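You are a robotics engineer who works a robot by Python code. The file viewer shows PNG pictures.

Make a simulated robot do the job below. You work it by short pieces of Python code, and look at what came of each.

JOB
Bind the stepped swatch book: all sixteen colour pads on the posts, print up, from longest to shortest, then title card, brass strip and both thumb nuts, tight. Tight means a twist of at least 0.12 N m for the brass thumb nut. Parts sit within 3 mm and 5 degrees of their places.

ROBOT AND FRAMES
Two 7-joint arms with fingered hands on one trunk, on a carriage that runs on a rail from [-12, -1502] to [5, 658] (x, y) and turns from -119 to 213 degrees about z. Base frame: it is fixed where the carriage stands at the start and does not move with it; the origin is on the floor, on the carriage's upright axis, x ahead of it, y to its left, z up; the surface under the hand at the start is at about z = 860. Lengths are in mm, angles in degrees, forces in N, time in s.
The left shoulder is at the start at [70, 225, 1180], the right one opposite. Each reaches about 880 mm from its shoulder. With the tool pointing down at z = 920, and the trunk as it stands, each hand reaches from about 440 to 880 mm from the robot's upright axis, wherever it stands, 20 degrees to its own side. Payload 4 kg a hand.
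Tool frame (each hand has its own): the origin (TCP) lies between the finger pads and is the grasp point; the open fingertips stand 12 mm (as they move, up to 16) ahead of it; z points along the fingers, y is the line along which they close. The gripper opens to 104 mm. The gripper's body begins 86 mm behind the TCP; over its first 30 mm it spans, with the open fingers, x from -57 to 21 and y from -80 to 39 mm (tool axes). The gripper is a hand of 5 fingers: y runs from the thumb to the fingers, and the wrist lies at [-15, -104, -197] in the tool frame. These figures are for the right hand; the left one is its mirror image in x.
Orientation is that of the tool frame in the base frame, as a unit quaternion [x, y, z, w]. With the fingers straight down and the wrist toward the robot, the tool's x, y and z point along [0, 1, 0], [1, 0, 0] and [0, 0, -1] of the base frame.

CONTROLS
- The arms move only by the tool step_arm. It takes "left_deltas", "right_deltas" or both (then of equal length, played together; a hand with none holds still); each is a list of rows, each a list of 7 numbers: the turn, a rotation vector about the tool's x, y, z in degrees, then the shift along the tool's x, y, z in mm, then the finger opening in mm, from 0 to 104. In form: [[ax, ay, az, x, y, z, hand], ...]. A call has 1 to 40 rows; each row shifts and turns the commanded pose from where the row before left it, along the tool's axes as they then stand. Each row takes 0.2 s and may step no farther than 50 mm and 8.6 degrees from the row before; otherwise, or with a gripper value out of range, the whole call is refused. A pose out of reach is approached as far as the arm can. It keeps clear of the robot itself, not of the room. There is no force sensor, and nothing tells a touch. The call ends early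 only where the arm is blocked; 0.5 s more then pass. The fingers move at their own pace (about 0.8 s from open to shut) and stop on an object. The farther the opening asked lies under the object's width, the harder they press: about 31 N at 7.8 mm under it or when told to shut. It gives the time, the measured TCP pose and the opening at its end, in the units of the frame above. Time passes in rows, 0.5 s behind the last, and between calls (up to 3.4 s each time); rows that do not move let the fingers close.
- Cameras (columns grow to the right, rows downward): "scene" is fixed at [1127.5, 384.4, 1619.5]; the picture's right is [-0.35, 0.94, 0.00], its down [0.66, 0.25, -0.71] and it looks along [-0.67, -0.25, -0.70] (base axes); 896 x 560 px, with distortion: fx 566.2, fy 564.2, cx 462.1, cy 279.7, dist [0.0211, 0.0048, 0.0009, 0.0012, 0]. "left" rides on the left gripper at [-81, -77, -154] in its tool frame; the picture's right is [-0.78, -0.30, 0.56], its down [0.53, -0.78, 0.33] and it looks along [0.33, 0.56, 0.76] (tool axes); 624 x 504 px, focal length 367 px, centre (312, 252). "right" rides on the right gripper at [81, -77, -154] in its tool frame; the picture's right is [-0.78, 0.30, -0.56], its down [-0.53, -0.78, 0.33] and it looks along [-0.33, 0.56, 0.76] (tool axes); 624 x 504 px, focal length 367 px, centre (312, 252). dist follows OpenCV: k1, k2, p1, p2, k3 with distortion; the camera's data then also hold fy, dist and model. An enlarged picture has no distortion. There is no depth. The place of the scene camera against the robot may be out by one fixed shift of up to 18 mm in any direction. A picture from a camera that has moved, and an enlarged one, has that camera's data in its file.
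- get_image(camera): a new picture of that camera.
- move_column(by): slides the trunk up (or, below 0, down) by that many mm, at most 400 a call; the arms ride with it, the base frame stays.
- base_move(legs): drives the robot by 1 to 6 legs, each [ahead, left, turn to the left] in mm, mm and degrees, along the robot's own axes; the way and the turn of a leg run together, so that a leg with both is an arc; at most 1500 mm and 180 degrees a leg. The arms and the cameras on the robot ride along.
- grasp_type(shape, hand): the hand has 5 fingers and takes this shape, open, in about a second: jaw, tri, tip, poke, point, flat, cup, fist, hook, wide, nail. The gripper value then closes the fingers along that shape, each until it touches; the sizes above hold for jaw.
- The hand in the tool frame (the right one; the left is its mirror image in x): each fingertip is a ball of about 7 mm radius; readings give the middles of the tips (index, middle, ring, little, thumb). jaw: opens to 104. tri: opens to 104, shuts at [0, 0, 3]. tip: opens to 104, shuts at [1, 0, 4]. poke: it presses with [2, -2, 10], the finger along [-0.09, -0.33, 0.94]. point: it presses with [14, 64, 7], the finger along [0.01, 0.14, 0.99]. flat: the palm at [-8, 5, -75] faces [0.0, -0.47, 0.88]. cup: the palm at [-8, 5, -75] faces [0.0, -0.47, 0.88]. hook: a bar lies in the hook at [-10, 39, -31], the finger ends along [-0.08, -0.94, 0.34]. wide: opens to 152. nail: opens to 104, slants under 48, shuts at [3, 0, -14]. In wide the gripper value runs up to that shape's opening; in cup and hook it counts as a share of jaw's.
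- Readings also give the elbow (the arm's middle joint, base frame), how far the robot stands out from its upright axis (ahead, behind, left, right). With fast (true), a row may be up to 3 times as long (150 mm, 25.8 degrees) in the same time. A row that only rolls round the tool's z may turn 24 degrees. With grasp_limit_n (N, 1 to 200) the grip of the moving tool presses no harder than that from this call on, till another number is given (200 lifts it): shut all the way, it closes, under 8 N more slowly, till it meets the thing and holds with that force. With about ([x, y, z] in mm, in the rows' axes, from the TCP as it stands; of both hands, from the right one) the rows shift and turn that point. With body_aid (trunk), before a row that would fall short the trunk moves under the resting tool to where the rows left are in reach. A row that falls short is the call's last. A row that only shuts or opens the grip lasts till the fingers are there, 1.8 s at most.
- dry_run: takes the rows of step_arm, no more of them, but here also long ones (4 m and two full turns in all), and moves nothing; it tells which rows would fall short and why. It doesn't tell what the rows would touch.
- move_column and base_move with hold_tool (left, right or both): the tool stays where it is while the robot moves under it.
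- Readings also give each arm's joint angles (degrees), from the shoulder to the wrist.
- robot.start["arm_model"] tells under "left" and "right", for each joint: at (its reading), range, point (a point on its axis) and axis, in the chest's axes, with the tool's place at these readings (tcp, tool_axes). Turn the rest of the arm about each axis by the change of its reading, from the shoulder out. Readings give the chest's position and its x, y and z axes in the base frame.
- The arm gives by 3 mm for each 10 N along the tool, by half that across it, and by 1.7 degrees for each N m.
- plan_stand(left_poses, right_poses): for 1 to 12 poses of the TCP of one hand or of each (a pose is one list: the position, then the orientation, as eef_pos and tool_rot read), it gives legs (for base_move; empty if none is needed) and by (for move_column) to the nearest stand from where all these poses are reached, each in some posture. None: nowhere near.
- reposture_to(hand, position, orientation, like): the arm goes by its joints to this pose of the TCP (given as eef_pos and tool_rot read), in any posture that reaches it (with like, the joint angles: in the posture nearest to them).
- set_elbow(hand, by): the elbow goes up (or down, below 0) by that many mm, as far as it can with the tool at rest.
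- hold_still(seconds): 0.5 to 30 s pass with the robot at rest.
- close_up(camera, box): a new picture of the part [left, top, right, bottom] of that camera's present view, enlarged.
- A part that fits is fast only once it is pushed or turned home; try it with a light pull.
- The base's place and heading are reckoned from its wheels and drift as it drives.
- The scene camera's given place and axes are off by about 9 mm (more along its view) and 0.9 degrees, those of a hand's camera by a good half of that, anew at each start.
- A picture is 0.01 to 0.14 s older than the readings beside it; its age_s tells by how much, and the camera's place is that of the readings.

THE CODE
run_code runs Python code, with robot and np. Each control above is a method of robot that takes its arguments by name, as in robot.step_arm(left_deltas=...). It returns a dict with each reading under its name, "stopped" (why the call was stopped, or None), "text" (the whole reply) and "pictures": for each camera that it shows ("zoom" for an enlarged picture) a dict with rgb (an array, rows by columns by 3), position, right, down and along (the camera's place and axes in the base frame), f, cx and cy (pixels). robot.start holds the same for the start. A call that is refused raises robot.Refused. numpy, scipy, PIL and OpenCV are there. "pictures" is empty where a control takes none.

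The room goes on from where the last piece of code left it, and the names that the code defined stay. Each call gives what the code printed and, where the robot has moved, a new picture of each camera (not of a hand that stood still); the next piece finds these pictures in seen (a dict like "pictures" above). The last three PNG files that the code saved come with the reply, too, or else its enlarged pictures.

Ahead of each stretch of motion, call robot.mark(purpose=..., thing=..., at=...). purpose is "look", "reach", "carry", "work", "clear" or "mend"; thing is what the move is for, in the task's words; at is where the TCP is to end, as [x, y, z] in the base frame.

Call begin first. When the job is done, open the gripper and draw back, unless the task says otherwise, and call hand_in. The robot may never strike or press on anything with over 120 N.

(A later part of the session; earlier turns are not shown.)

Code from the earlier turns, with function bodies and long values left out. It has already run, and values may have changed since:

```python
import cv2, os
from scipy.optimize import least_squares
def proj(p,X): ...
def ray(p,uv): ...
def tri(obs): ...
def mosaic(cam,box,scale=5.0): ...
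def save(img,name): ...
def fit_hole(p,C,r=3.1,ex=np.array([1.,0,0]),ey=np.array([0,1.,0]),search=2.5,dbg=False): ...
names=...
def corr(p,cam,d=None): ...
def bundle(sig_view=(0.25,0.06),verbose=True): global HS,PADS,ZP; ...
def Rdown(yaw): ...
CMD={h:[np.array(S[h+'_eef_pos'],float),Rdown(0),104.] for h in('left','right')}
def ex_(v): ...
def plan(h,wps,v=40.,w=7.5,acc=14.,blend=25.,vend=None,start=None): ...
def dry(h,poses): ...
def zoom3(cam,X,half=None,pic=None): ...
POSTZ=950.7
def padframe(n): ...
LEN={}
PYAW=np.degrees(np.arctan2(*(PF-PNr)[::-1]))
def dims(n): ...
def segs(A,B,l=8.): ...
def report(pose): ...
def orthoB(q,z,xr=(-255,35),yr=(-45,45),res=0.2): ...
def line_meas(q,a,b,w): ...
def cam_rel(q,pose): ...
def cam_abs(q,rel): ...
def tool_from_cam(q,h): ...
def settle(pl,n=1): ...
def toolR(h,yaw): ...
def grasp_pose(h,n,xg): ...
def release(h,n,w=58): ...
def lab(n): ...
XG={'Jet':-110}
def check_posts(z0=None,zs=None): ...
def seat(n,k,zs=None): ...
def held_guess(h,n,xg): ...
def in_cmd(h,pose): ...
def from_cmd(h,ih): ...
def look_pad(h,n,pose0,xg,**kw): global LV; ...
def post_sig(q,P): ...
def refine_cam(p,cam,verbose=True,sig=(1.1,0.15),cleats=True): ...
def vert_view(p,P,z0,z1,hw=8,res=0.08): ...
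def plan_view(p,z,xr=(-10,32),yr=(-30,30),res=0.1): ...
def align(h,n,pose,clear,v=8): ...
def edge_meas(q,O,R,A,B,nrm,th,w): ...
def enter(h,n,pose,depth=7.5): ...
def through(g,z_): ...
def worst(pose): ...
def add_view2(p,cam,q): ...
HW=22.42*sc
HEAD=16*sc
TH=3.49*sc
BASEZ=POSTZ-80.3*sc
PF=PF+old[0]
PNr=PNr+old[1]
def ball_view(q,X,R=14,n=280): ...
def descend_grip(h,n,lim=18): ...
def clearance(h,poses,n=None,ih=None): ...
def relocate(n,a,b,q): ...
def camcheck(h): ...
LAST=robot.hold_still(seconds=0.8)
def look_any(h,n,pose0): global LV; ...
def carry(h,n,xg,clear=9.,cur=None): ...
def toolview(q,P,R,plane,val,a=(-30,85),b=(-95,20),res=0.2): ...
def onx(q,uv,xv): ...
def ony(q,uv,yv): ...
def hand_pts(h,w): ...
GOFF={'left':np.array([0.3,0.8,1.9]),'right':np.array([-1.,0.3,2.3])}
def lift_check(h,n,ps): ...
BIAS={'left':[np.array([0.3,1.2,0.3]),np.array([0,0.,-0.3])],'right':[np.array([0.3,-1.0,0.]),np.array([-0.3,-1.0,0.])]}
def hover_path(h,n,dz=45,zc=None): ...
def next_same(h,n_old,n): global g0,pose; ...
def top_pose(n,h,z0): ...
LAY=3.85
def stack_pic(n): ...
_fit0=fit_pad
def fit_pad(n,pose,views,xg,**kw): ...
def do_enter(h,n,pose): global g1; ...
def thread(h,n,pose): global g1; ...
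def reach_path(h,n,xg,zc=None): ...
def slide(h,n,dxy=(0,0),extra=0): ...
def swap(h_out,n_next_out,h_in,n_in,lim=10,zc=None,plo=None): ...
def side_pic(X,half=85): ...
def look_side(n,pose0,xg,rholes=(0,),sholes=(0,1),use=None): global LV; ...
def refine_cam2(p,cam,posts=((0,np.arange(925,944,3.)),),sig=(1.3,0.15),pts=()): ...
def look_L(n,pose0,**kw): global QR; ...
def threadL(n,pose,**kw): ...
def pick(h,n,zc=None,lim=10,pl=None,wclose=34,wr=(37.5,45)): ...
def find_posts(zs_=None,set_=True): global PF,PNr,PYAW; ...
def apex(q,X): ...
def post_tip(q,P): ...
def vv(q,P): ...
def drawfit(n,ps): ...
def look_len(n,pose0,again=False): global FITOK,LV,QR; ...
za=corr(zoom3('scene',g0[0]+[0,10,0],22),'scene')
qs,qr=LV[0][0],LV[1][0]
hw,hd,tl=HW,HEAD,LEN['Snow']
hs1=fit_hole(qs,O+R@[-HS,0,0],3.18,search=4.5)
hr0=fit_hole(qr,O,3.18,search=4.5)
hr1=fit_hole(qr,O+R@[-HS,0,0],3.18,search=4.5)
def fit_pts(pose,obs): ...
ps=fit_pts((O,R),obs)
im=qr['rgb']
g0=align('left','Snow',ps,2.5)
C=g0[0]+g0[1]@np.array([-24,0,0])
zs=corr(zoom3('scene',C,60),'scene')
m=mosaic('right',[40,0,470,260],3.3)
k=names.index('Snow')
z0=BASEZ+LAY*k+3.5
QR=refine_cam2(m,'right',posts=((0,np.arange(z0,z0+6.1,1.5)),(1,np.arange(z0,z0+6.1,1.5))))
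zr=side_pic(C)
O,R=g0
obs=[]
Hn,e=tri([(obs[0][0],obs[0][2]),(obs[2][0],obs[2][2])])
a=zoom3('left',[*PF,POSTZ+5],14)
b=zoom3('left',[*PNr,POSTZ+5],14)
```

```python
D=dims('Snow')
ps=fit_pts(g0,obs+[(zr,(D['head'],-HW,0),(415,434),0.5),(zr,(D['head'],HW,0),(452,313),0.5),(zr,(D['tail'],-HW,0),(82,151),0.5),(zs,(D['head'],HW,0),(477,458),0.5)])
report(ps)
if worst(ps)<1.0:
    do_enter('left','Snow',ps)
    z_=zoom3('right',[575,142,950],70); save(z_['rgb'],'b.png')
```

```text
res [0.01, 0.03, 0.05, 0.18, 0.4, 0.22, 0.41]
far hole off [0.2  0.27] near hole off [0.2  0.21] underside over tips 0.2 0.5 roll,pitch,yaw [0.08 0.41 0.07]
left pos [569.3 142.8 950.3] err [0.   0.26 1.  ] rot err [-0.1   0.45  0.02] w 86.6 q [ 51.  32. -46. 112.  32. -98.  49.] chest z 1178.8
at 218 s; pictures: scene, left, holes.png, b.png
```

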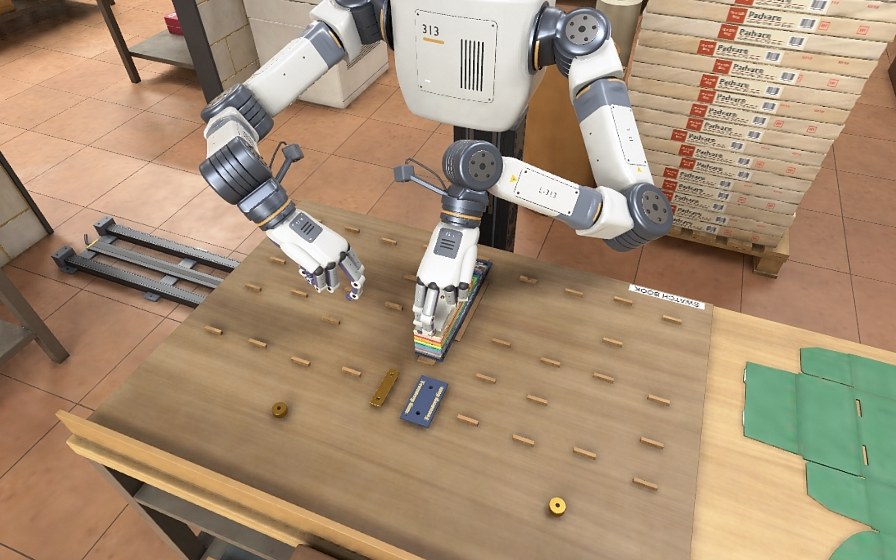

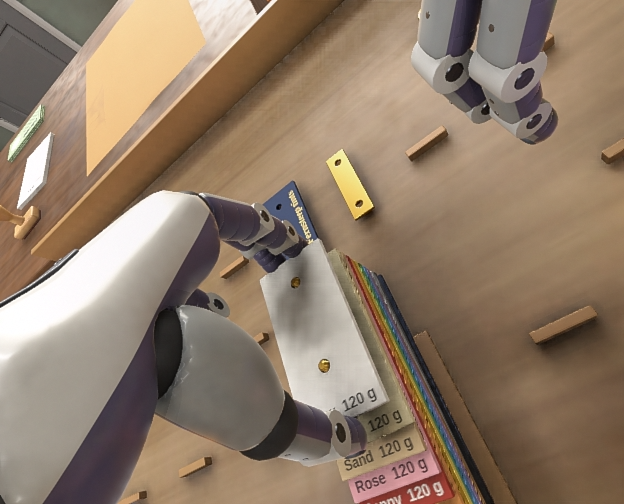

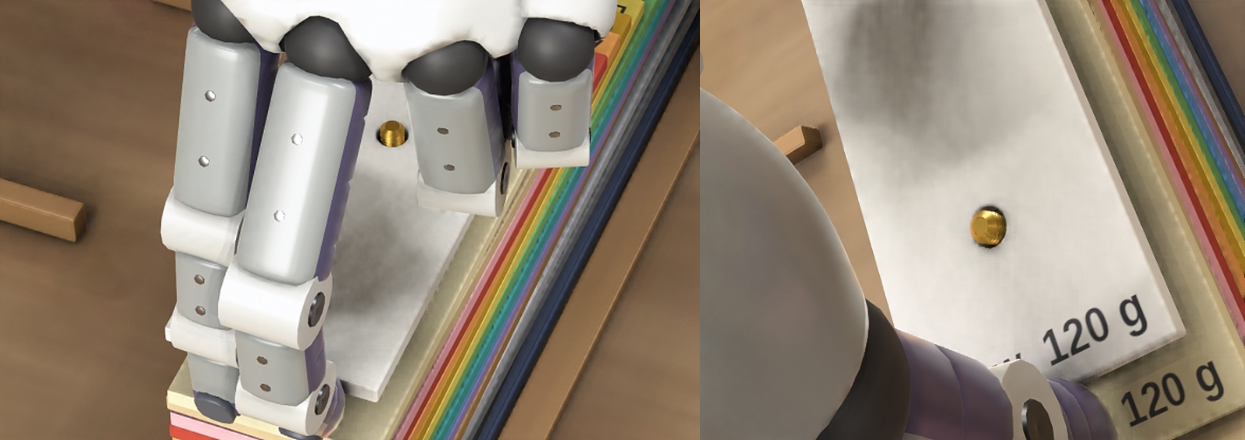

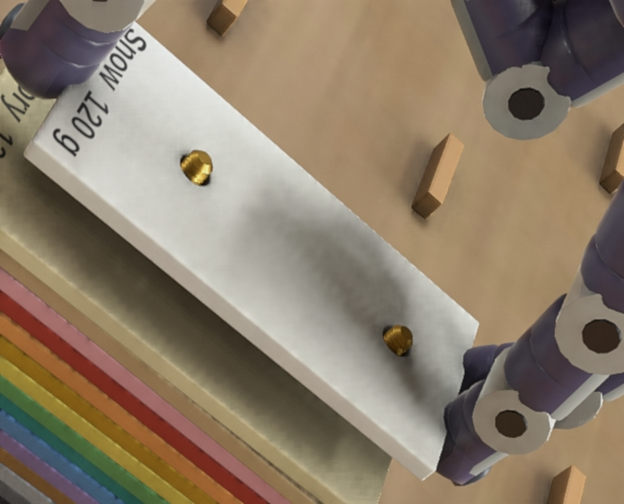

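```python
print(LAST['left_fingertips'], CMD['left'][0])
slide('left','Snow',extra=-0.5)
z_=zoom3('right',[575,142,940],75); save(z_['rgb'],'b.png')
print(PADS['title'],LEN.get('title'),HEAD,HW,TH,XG.get('title'))
```

```text
[[-8.3, 49.1, 4.9], [8.9, 48.8, 3.8], [24.8, -3.7, -66.1], [36.7, -5.6, -70.8], [-2.6, -50.5, 2.5]] [569.3  142.54 949.3 ]
left pos [569.2 142.6 944.2] err [-0.17  0.03  2.14] rot err [-0.1   0.45  0.02] w 85.4 q [ 50.  32. -46. 112.  32. -97.  50.] chest z 1178.8
[719.11 171.19  -0.43] -63.92207744421089 15.980519361052721 22.392702754675128 3.485750785629625 None
at 219 s; pictures: scene, left, b.png
```

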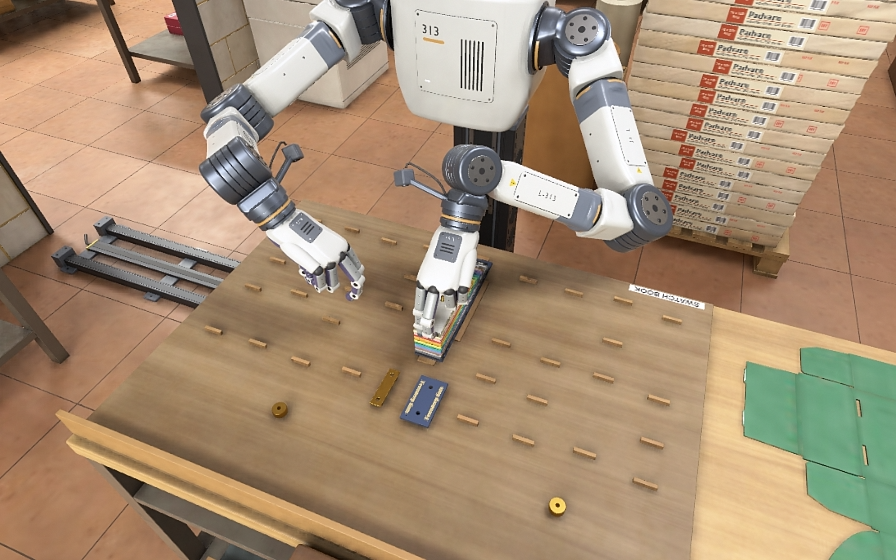

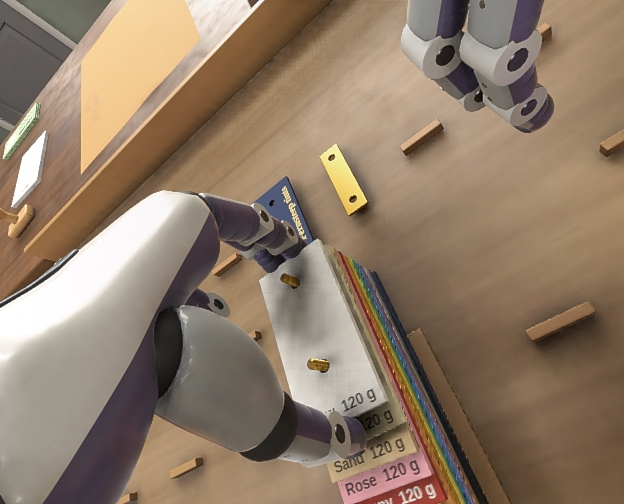

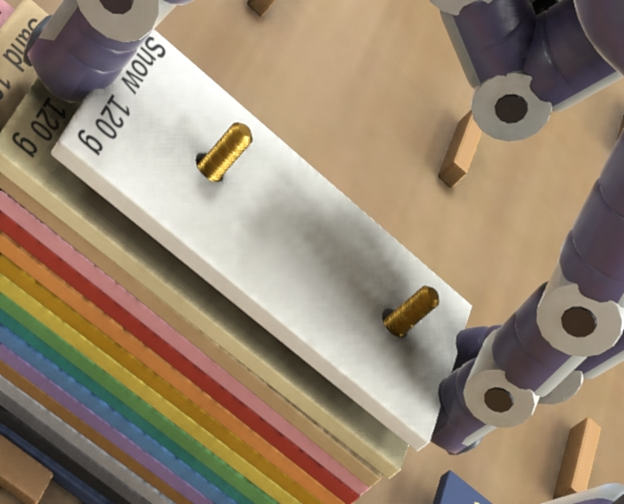

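```python
zs=corr(zoom3('scene',[695,140,878],75),'scene'); save(zs['rgb'],'a.png')
zr=side_pic(np.array([695,140,878.]),110); save(zr['rgb'],'b.png')
zs2=corr(zoom3('scene',[695,171,878],48),'scene'); zr2=side_pic(np.array([695,171,878.]),60)
zs3=corr(zoom3('scene',[694,104,878],48),'scene'); zr3=side_pic(np.array([694,104,878.]),60)
for nm,(A,B),Hs in(('title',(zs2,zr2),[(719.1,171.2,879),(671.2,171.5,879)]),('strip',(zs3,zr3),[(718,104,877.2),(670,104.5,877.2)])):
    for H in Hs:
        ob=[]
        for q in (A,B):
            try:
                f=fit_hole(q,H,3.1,search=3.5); ob.append((q,f['uv'])); print(nm,f['C'],round(f['r'],2),round(f['rms'],2),round(f['inl'],2))
            except Exception as e: print(e)
        if len(ob)==2: print('  tri',tri(ob))
save(np.hstack([cv2.resize(zs3['rgb'],(806,504)),zr3['rgb']]),'c.png')
```

```text
title [719.24 170.91 879.  ] 3.15 0.02 0.99
title [721.8  168.85 879.  ] 3.17 0.18 0.43
  tri (array([720.69, 169.98, 879.28]), [1.6049644270519385, 1.6049644270519678])
title [671.32 170.68 879.  ] 3.15 0.03 1.0
title [668.33 175.22 879.  ] 2.75 0.14 0.53
  tri (array([669.4 , 172.21, 879.56]), [2.5163170218373274, 2.516317021837318])
strip [718.26 105.01 877.2 ] 3.25 0.04 0.94
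strip [718.7  104.95 877.2 ] 3.34 0.03 0.85
  tri (array([718.47, 104.95, 877.36]), [0.17109374637151714, 0.17109374637155267])
strip [670.41 105.44 877.2 ] 3.25 0.08 0.9
strip [666.18 103.06 877.2 ] 3.18 0.14 0.53
  tri (array([668.22, 104.82, 874.52]), [0.6613483596930642, 0.6613483596931418])
at 219 s; pictures: a.png, b.png, c.png
```

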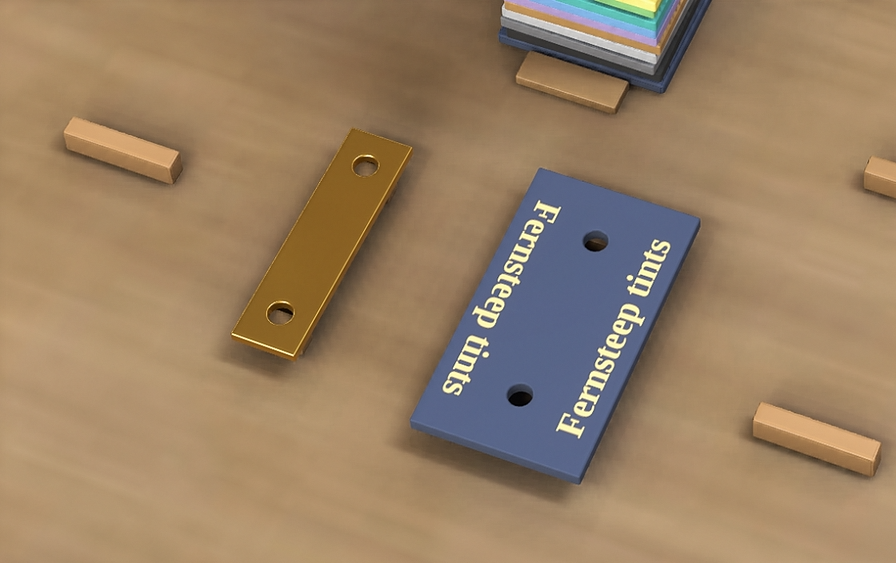

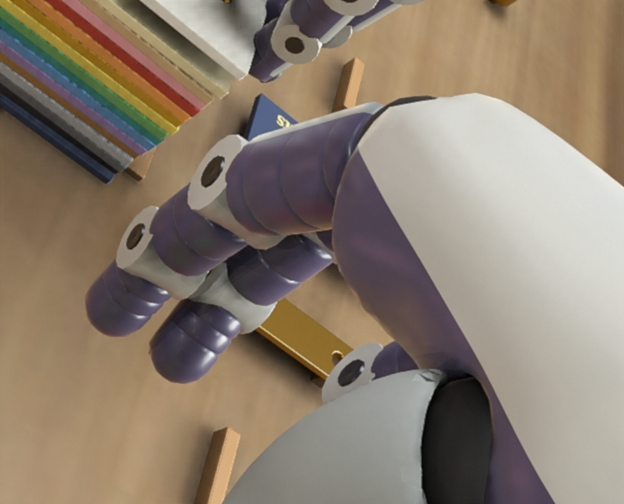

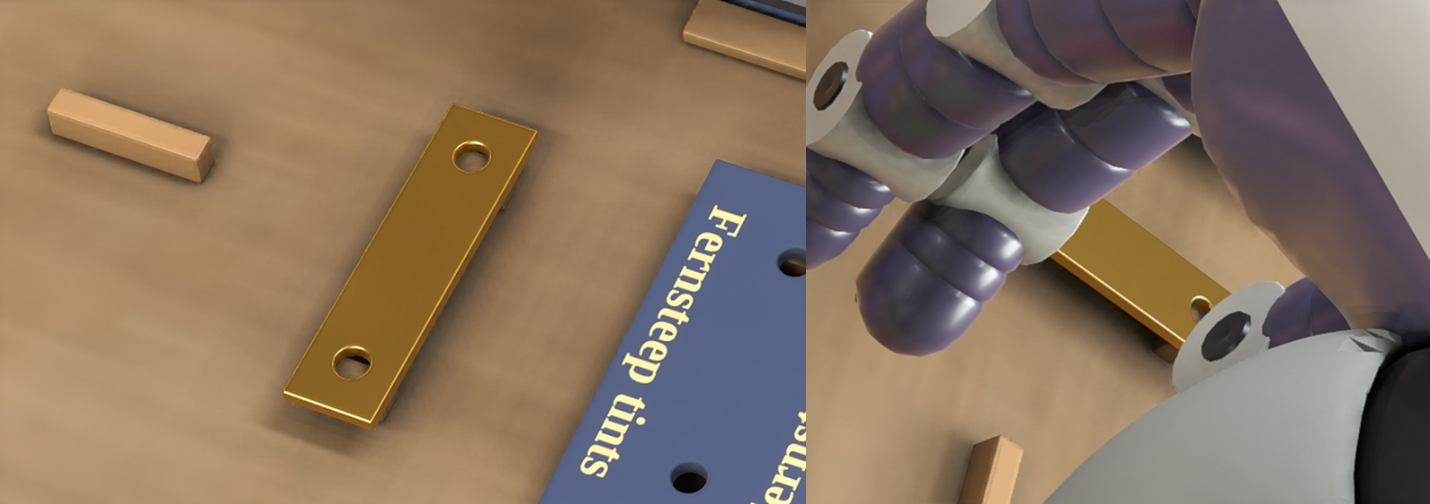

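```python
PADS['title']=np.array([719.24,170.91,0.27]); XG['title']=(HEAD+LEN['title'])/2
print(lab('title'), names)
O,Rt=padframe('title'); g=O+Rt@np.array([XG['title'],0,0]); g[2]=ZP-TH/2+3.4; g=g+GOFF['left']; R=Rdown(0.27)
print(g, GOFF)
p0,R0,_=CMD['left']
pl=plan('left',[([p0[0],p0[1],985],R0,98),([g[0]-10,g[1],981],R,96),(g+[0,0,60],R,95),(g,R,95,18)],v=40,acc=12,blend=14,start=[p0,R0,98])
print(clearance('left',pl)); 
dry('left',[(p0,R0,98)]+pl)
for a in pl: print(np.round(a[0],1),a[2])
```

```text
title card ['Jet', 'Slate', 'Pewter', 'Kraft', 'Lilac', 'Sky', 'Lagoon', 'Fern', 'Lemon', 'Old gold', 'Apricot', 'Poppy', 'Rose', 'Sand', 'Ivory', 'Snow', 'title', 'strip']
[695.57 171.6  882.09] {'left': array([0.3, 0.8, 1.4]), 'right': array([-1. ,  0.3,  2.3])}
(17.2, 1, 0)
13 rows; every row is in reach
left fingertips at the last pose, as now bent (base frame): [[745.0, 164.0, 878.0], [745.0, 181.0, 878.0], [692.0, 197.0, 949.0], [690.0, 209.0, 953.0], [645.0, 170.0, 880.0]]
[569.4 142.6 948.8] 98.0
[569.4 142.6 965.7] 98.0
[577.6 144.6 984. ] 97.8705636743215
[611.6 153.1 983.5] 97.27348643006263
[647.2 162.  982.3] 96.65970772442589
[680.9 170.3 979.1] 96.05427974947808
[692.  171.6 955.9] 95.35625
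[695.2 171.6 937.3] 95.0
[695.6 171.6 920.8] 95.0
[695.6 171.6 904.1] 95.0
[695.6 171.6 888.8] 95.0
[695.6 171.6 882.1] 95.0
at 219 s; pictures: scene
```

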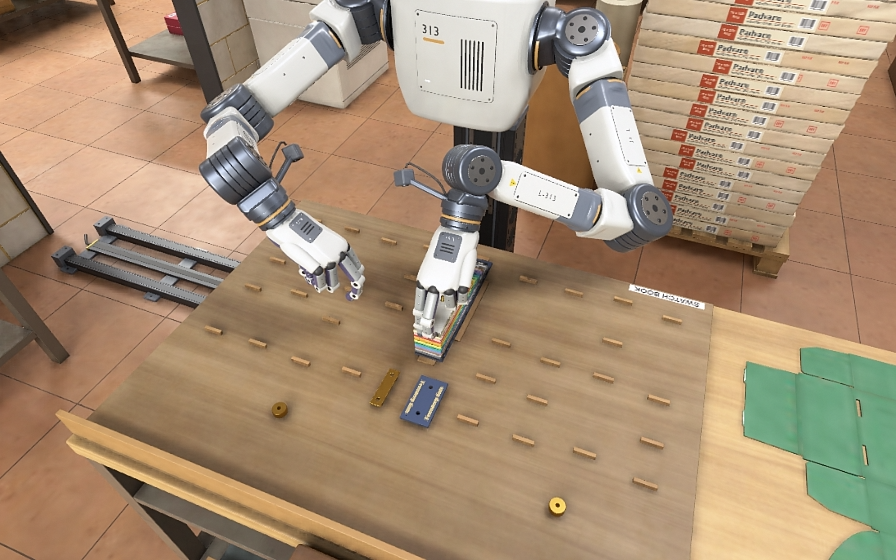

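```python
release('left','Snow',98)
ok=pick('left','title',pl=pl,wclose=69,wr=(73,81)); print(ok)
stack_pic('Snow')
```

```text
clearance (17.2, 1, 0)
left pos [696.1 171.9 883.6] err [0.53 0.3  1.51] rot err [-0.16 -0.   -0.03] w 95.7 q [ 53.  25. -46.  80.  30. -76.  36.] chest z 1180.2
left pos [695.8 172.5 884. ] err [0.23 0.9  1.91] rot err [-0.08 -0.08 -0.03] w 78.1 q [ 54.  25. -46.  80.  30. -76.  36.] chest z 1180.2
[[-9.1, 44.3, 4.5], [8.8, 44.8, 3.6], [25.1, -7.0, -59.9], [35.9, -7.8, -66.0], [-0.1, -46.1, 3.9]]
True
post shift [-0.02 -0.79] 7.0; post shift [-1.25 -0.89] 7.86; gap 49.17 yaw -0.27
seat Snow right edge off at tail, head [[], [-0.3]]
at 225 s; pictures: scene, left, stack.png
```

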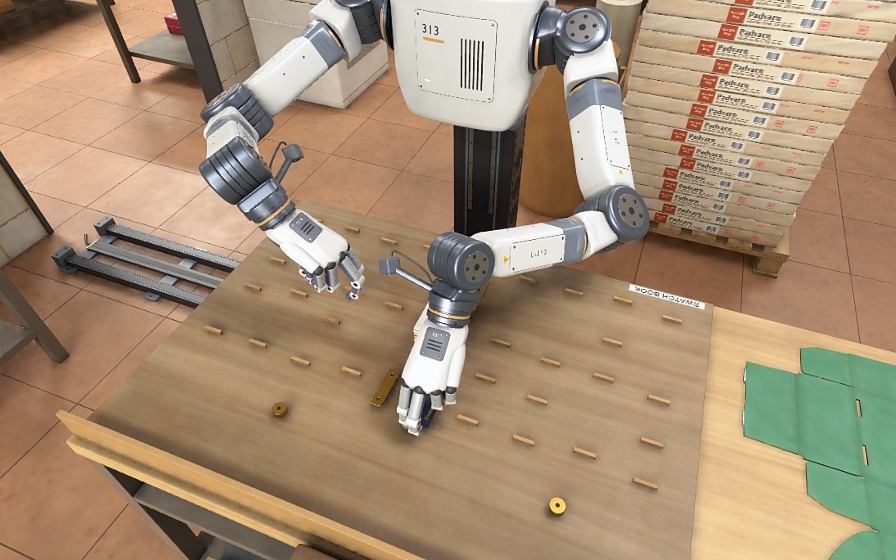

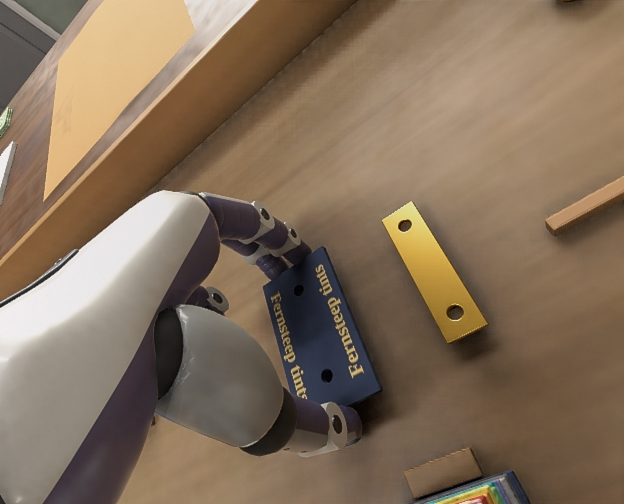

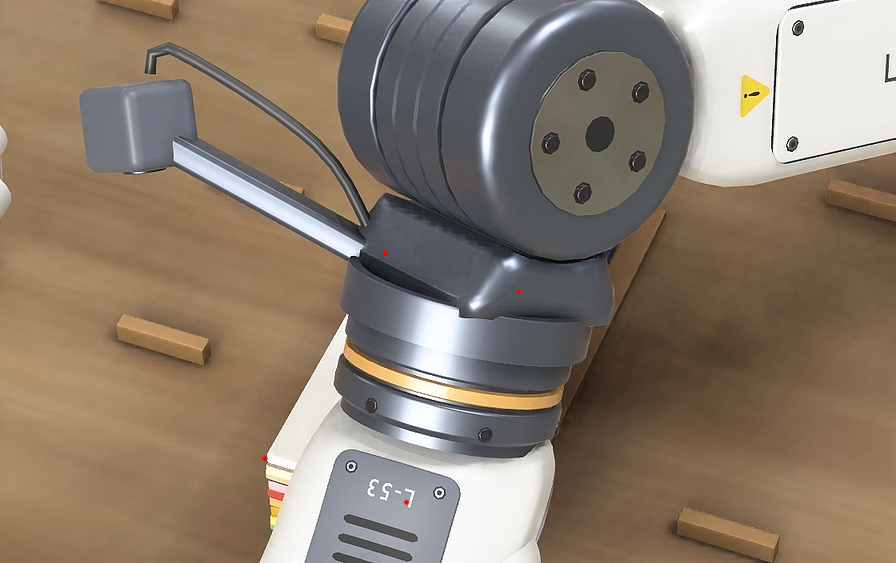

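```python
print(PF,PNr,PYAW); print(BIAS)
z_=side_pic(np.array([575,142,935.]),75); im=z_['rgb'].copy()
for P in(PF,PNr):
    for z in (POSTZ,932.4):
        u=proj(z_,[*P,z])[0]; cv2.circle(im,(int(round(u[0])),int(round(u[1]))),2,(255,0,0),-1)
save(im,'b.png')
# the strip from the left camera, which passes it anyway
zl=corr(zoom3('left',[694,105,877],48),'left'); save(zl['rgb'],'a.png'); STRIP_L=zl
```

```text
[598.91 141.77] [550.97 142.07] -0.364416926668115
{'left': [array([1.4, 1.2, 0.8]), array([0. , 0.3, 0. ])], 'right': [array([0.5, 0.3, 0.2]), array([0. , 0.8, 0.2])]}
at 225 s; pictures: b.png, a.png
```

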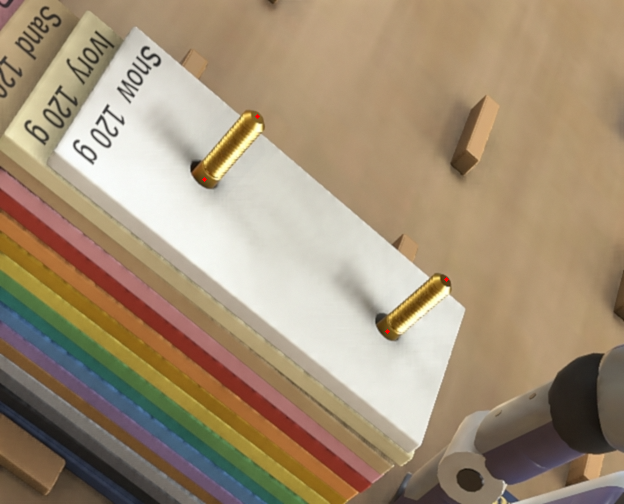

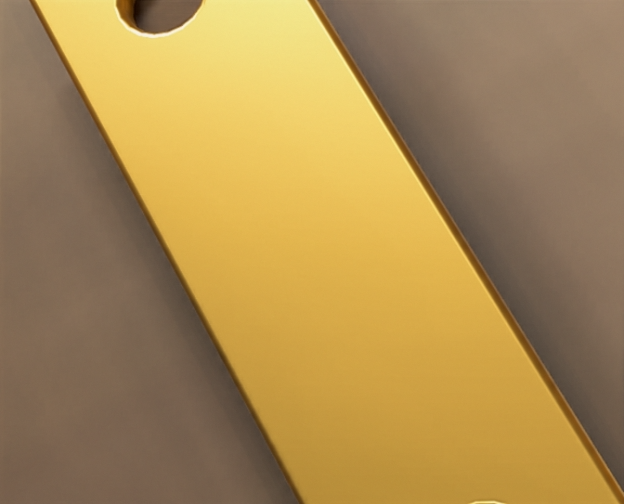

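```python
STRIP_L=corr(zoom3('left',[694,105,877],105),'left')
STRIP_S=zs3
g0=carry('left','title',XG['title'],clear=7.5)
def looklen2(n,g0,r=3.18,search=4.5):
    global QR,zs,zr,obs
    k=names.index(n); z0=min(BASEZ+LAY*k+3.5,936)
    m=mosaic('right',[40,0,470,260],3.3)
    QR=refine_cam2(m,'right',posts=((0,np.arange(z0,z0+4.6,1.5)),(1,np.arange(z0,z0+4.6,1.5))))
    O,R=g0; C=O+R@np.array([-24,0,0]); zs=corr(zoom3('scene',C,60),'scene'); zr=side_pic(C,70); obs=[]
    for q,nm,idx in((zs,'scene',(1,)),(zr,'right',(0,1))):
        for i in idx:
            M=np.array([-HS*i,0,0]); f=fit_hole(q,O+R@M,r,R[:,0],R[:,1],search=search); print(nm,i,f['C']-(O+R@M),np.round([f['r'],f['rms'],f['inl']],2)); obs.append((q,M,f['uv'],0.15))
    print('near hole',tri([(obs[0][0],obs[0][2]),(obs[2][0],obs[2][2])])[0]-np.r_[PNr,POSTZ])
    save(zs['rgb'],'a.png'); save(zr['rgb'],'b.png')
looklen2('title',g0)
```

```text
clearance (7.5, 11, 293) of 12
left pos [574.8 141.9 964.7] err [0.98 0.37 0.45] rot err [-0.4   0.22  0.36] w 77.7 q [ 51.  31. -44. 111.  33. -98.  48.] chest z 1180.2
[[-8.1, 44.2, 4.1], [8.3, 44.0, 4.3], [24.9, -4.3, -65.7], [36.1, -5.1, -70.4], [-0.1, -46.1, 3.9]]
cam fix [3.04 0.27 0.22] [-0.19  0.22 -0.05] cleats [ 0.13  0.05  0.02 -0.01 -0.05 -0.09 -0.04  0.35 -0.05] posts [ 0.03 -0.01 -0.05 -0.02  0.04  0.05  0.04  0.02] holes []
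scene 1 [-0.66 -1.17  0.  ] [2.84 0.11 0.62]
right 0 [-0.77 -1.64  0.  ] [3.06 0.1  0.64]
right 1 [-0.4 -0.7  0. ] [3.12 0.03 0.89]
near hole [-0.45 -1.08 11.23]
at 227 s; pictures: scene, left, a.png, b.png
```

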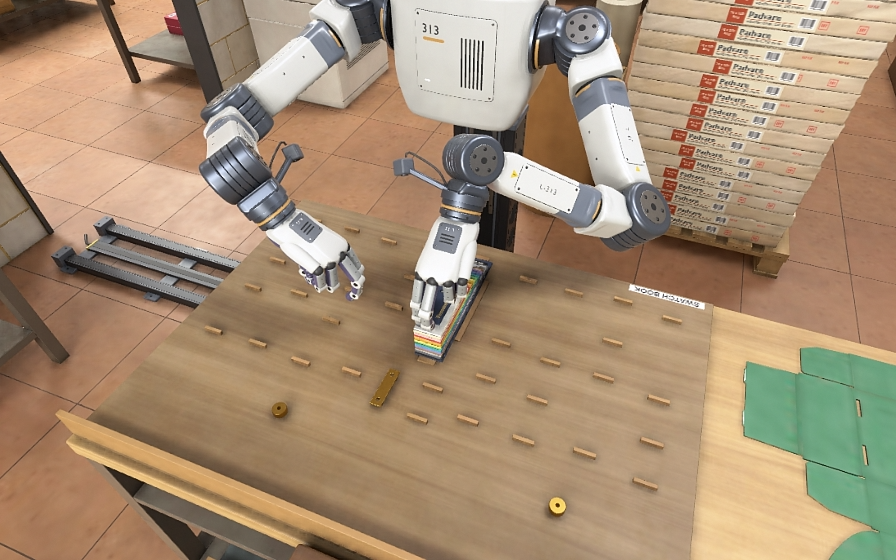

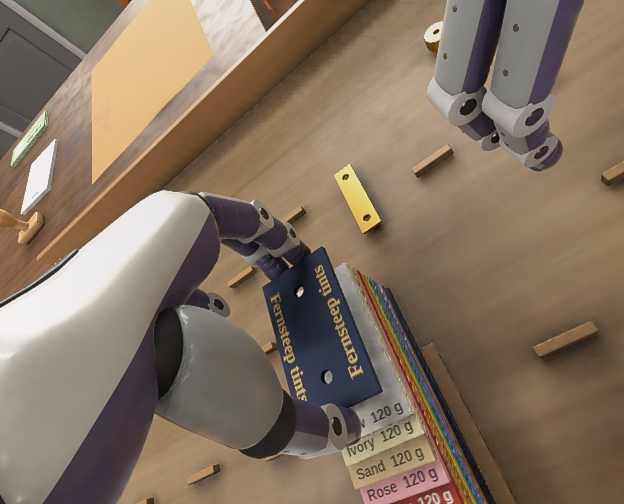

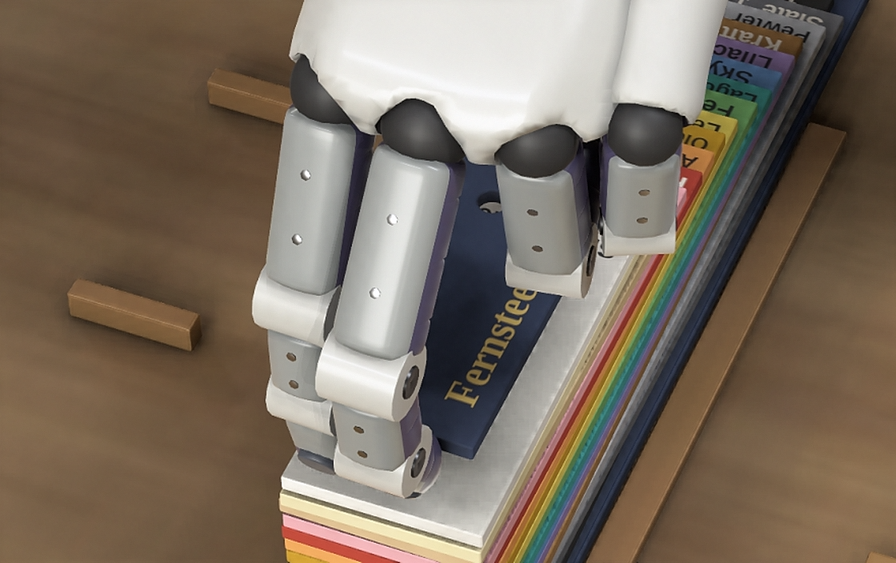

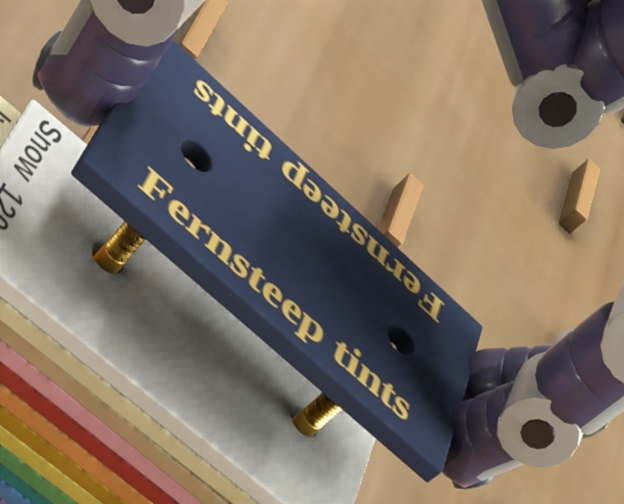

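```python
D=dims('title'); hw,hd,tl=D['hw'],D['head'],D['tail']
ps=fit_pts(g0,obs[1:]+[(zr,(hd,-hw,0),(441,472),0.5),(zr,(hd,hw,0),(482,326),0.5),(zr,(tl,-hw,0),(80,163),0.5),(zs,(hd,hw,0),(472,447),0.5)])
report(ps)
LV=[(zs,'scene'),(zr,'right')]
use={'scene':[(s,(0,1,0)) for s in segs((hd-2,hw,0),(-22,hw,0))]+[(s,(1,0,0)) for s in segs((hd,hw-7,0),(hd,hw-1.5,0),5)],
     'right':[(s,(0,sg,0)) for sg in(1,-1) for s in segs((hd-3,sg*hw,0),(tl+6,sg*hw,0))]+[(s,(-1,0,0)) for s in segs((tl,-hw+1.5,0),(tl,-hw+14,0),6)]}
p2=_fit0('title',ps,LV,XG['title'],holes={'right':(0,1),'scene':()},use=use,draw=False,ws=(1.2,0.8,0.6)); report(p2); drawfit('title',p2); print(FITOK)
```

```text
res [0.02, 0.07, 0.55, 0.39, 0.38, 0.18]
far hole off [-0.61 -1.22] near hole off [-0.6  -1.79] underside over tips 7.2 8.2 roll,pitch,yaw [-0.64  1.13  0.69]
right hole 0 poor 0.08 0.62 3.06
fit title OK {'scene': (5, 4, 0.07), 'right': (16, 15, 0.03)} holes [0.04] moved [ 0.15  0.18 -0.15] [-1.   -0.33 -0.56]
far hole off [-0.46 -1.04] near hole off [-0.45 -1.12] underside over tips 7.1 7.7 roll,pitch,yaw [-1.63  0.81  0.11]
True
at 227 s; pictures: fit.png
```

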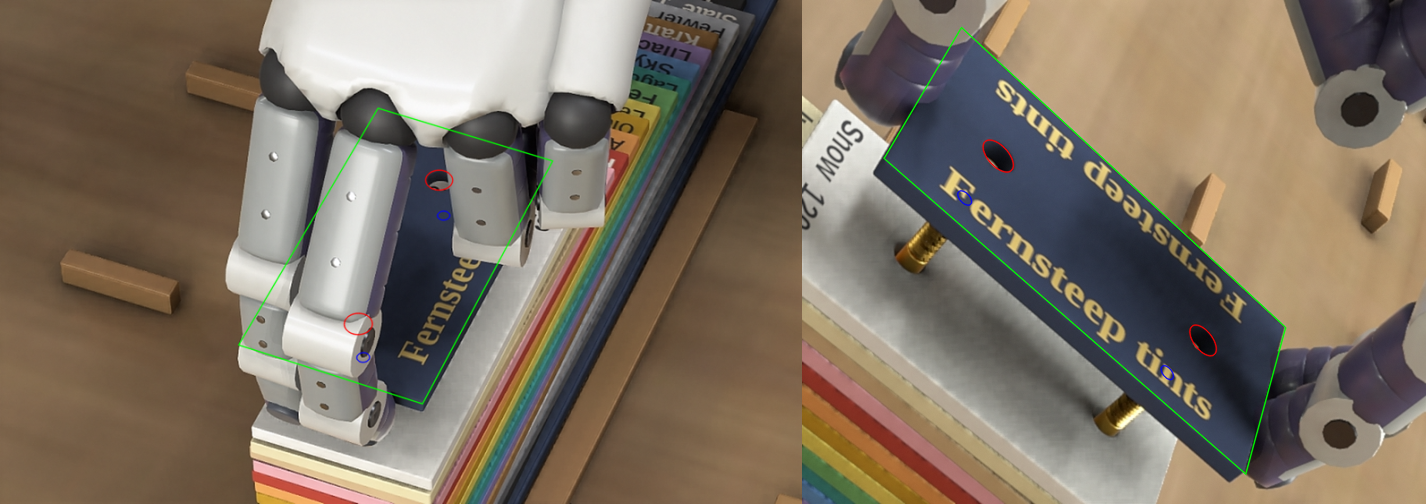

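```python
g0=align('left','title',p2,3.0)
looklen2('title',g0)
LV=[(zs,'scene'),(zr,'right')]
p2=_fit0('title',g0,LV,XG['title'],holes={'right':(0,1),'scene':()},use=use,draw=False,ws=(2.5,1.2,0.8,0.6)); report(p2); drawfit('title',p2); print(FITOK)
a=zoom3('left',[*PF,POSTZ+5],14); b=zoom3('left',[*PNr,POSTZ+5],14)
save(np.hstack([a['rgb'],b['rgb']]),'a.png')
```

```text
left pos [573.9 143.9 960.9] err [-0.35  1.36  1.04] rot err [-0.25  0.05  0.15] w 77.7 q [ 51.  31. -45. 112.  31. -98.  48.] chest z 1180.2
cam fix [ 2.19 -0.18  0.34] [-0.16  0.07 -0.07] cleats [ 0.12  0.05  0.02 -0.01 -0.04 -0.08 -0.13  0.39 -0.08] posts [ 0.04  0.15  0.11 -1.49] holes []
scene 1 [0.83 0.37 0.  ] [2.96 0.04 0.92]
right 0 [-0.37 -0.96  0.  ] [3.2  0.11 0.88]
right 1 [-0.24 -1.02  0.  ] [3.24 0.07 0.82]
near hole [-0.01  0.09  5.67]
right hole 0 poor 0.11 0.88 3.2
fit title POOR {'scene': (5, 5, 0.02), 'right': (18, 17, 0.02)} holes [1.36] moved [-0.13 -0.01  1.15] [-3.96 -0.42 -0.36]
far hole off [-0.13 -0.01] near hole off [-0.13  0.28] underside over tips 4.1 3.8 roll,pitch,yaw [-3.96 -0.42 -0.36]
False
at 229 s; pictures: scene, left, b.png, fit.png, a.png
```

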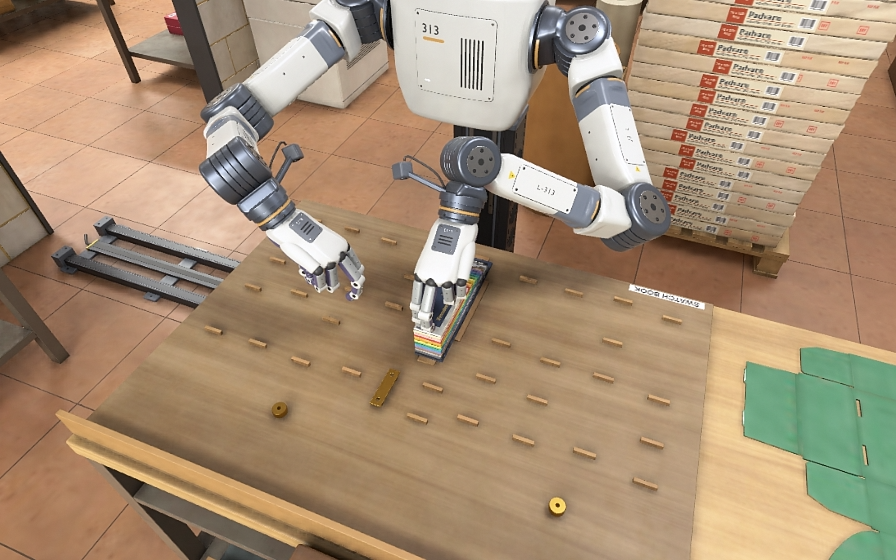

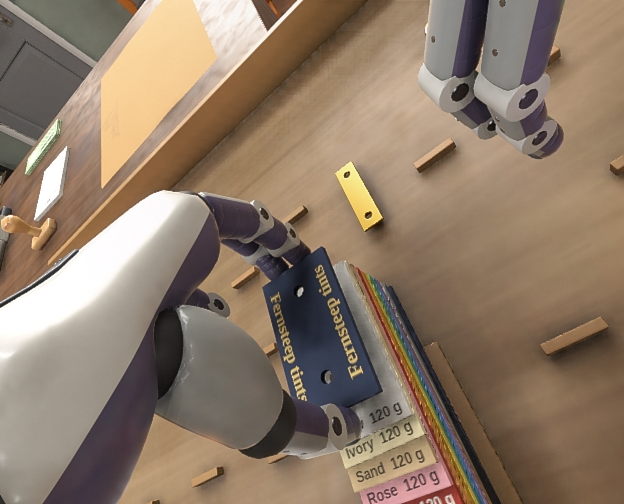

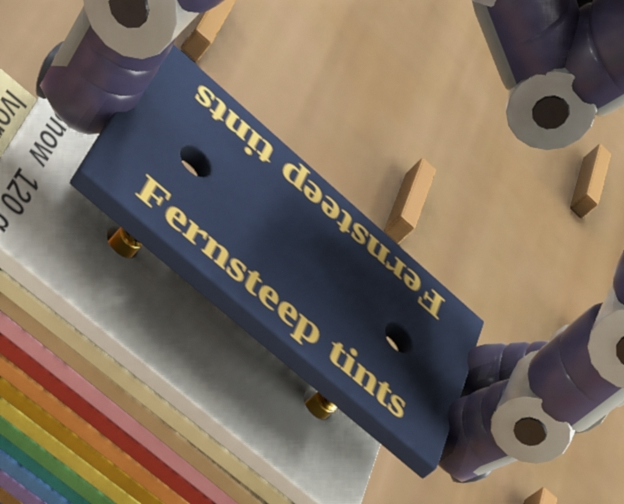

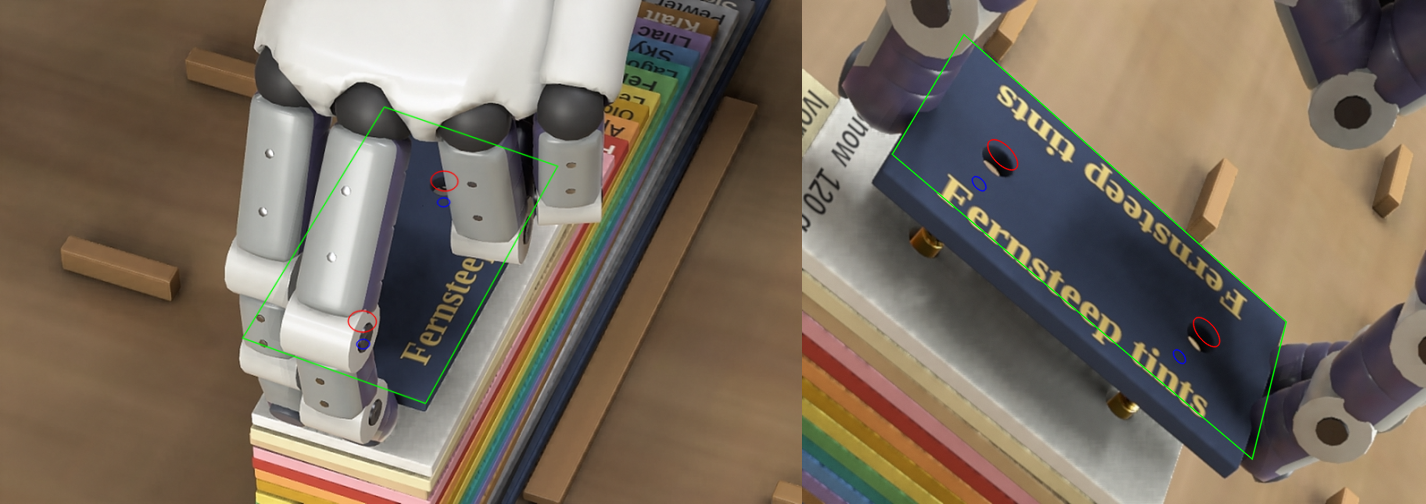

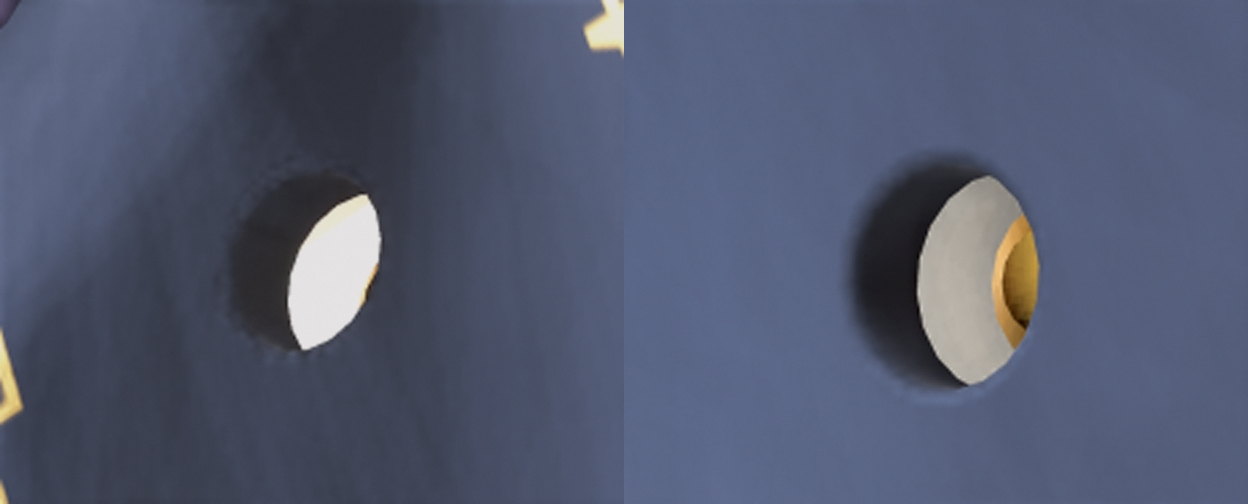

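```python
st=(g0[0]+[0,0.09,-0.82],g0[1])
p2=_fit0('title',st,LV,XG['title'],holes={'right':(),'scene':()},use=use,draw=False,ws=(0.8,0.6)); report(p2); print(FITOK)
if FITOK and worst(p2)<0.8:
    do_enter('left','title',p2)
    z_=zoom3('right',[575,142,950],70); save(z_['rgb'],'b.png')
else: drawfit('title',p2)
```

```text
fit title OK {'scene': (5, 5, 0.08), 'right': (17, 17, 0.03)} holes [] moved [-0.15 -0.36  0.43] [ 0.37 -0.41 -0.17]
far hole off [-0.15 -0.27] near hole off [-0.15 -0.13] underside over tips 2.6 2.3 roll,pitch,yaw [ 0.37 -0.41 -0.17]
True
left pos [575.2 142.  951. ] err [ 0.78 -0.76  1.08] rot err [-0.05 -0.04 -0.17] w 77.7 q [ 51.  32. -46. 111.  31. -96.  49.] chest z 1179.7
at 230 s; pictures: scene, left, holes.png, b.png
```

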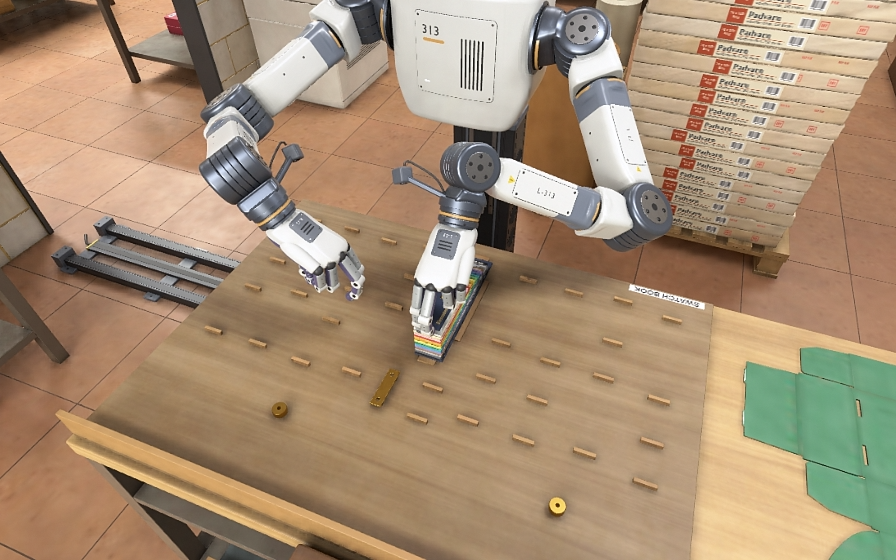

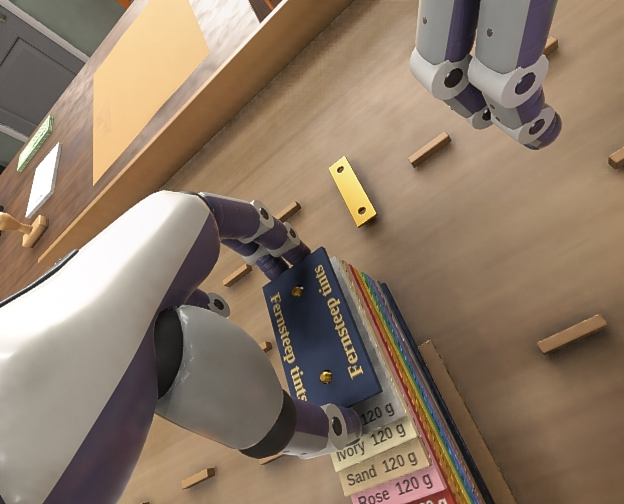

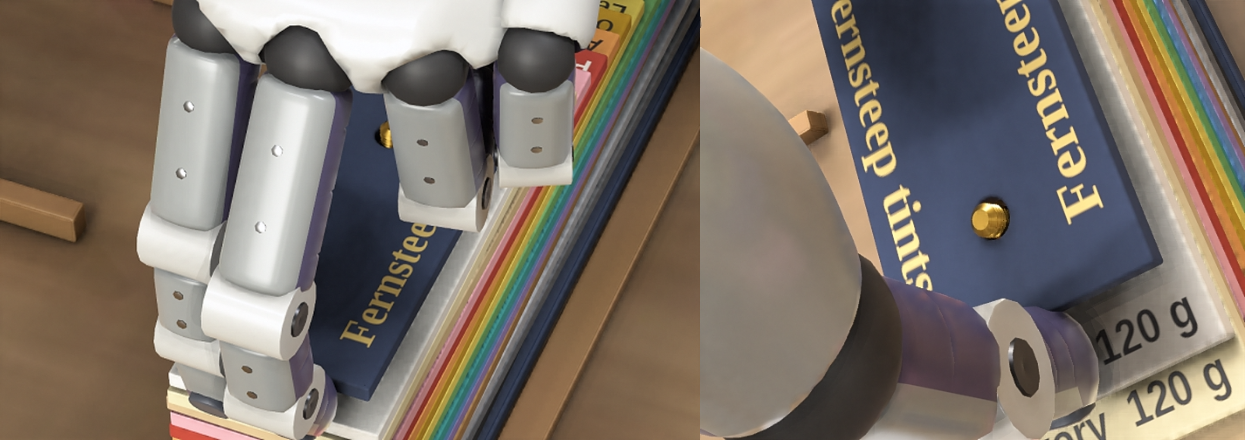

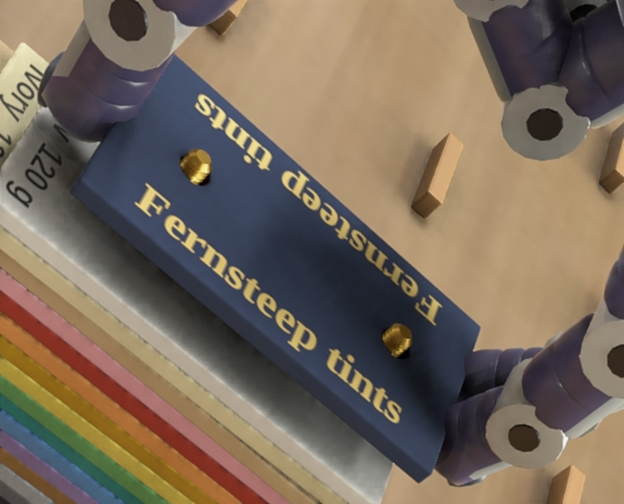

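```python
slide('left','title',extra=-0.3)
zl=corr(zoom3('left',[694,105,875],50),'left'); 
save(np.hstack([zl['rgb'],STRIP_L['rgb']]),'a.png')
z_=zoom3('right',[575,142,940],75); 
z2=zoom3('scene',[694,105,875],32)
save(z_['rgb'],'b.png'); save(z2['rgb'],'c.png')
```

```text
left pos [574.4 144.8 946.6] err [-0.06  2.03  0.49] rot err [ 0.12 -0.04 -0.17] w 77.7 q [ 51.  32. -46. 111.  31. -96.  49.] chest z 1179.7
at 230 s; pictures: scene, left, a.png, b.png, c.png
```

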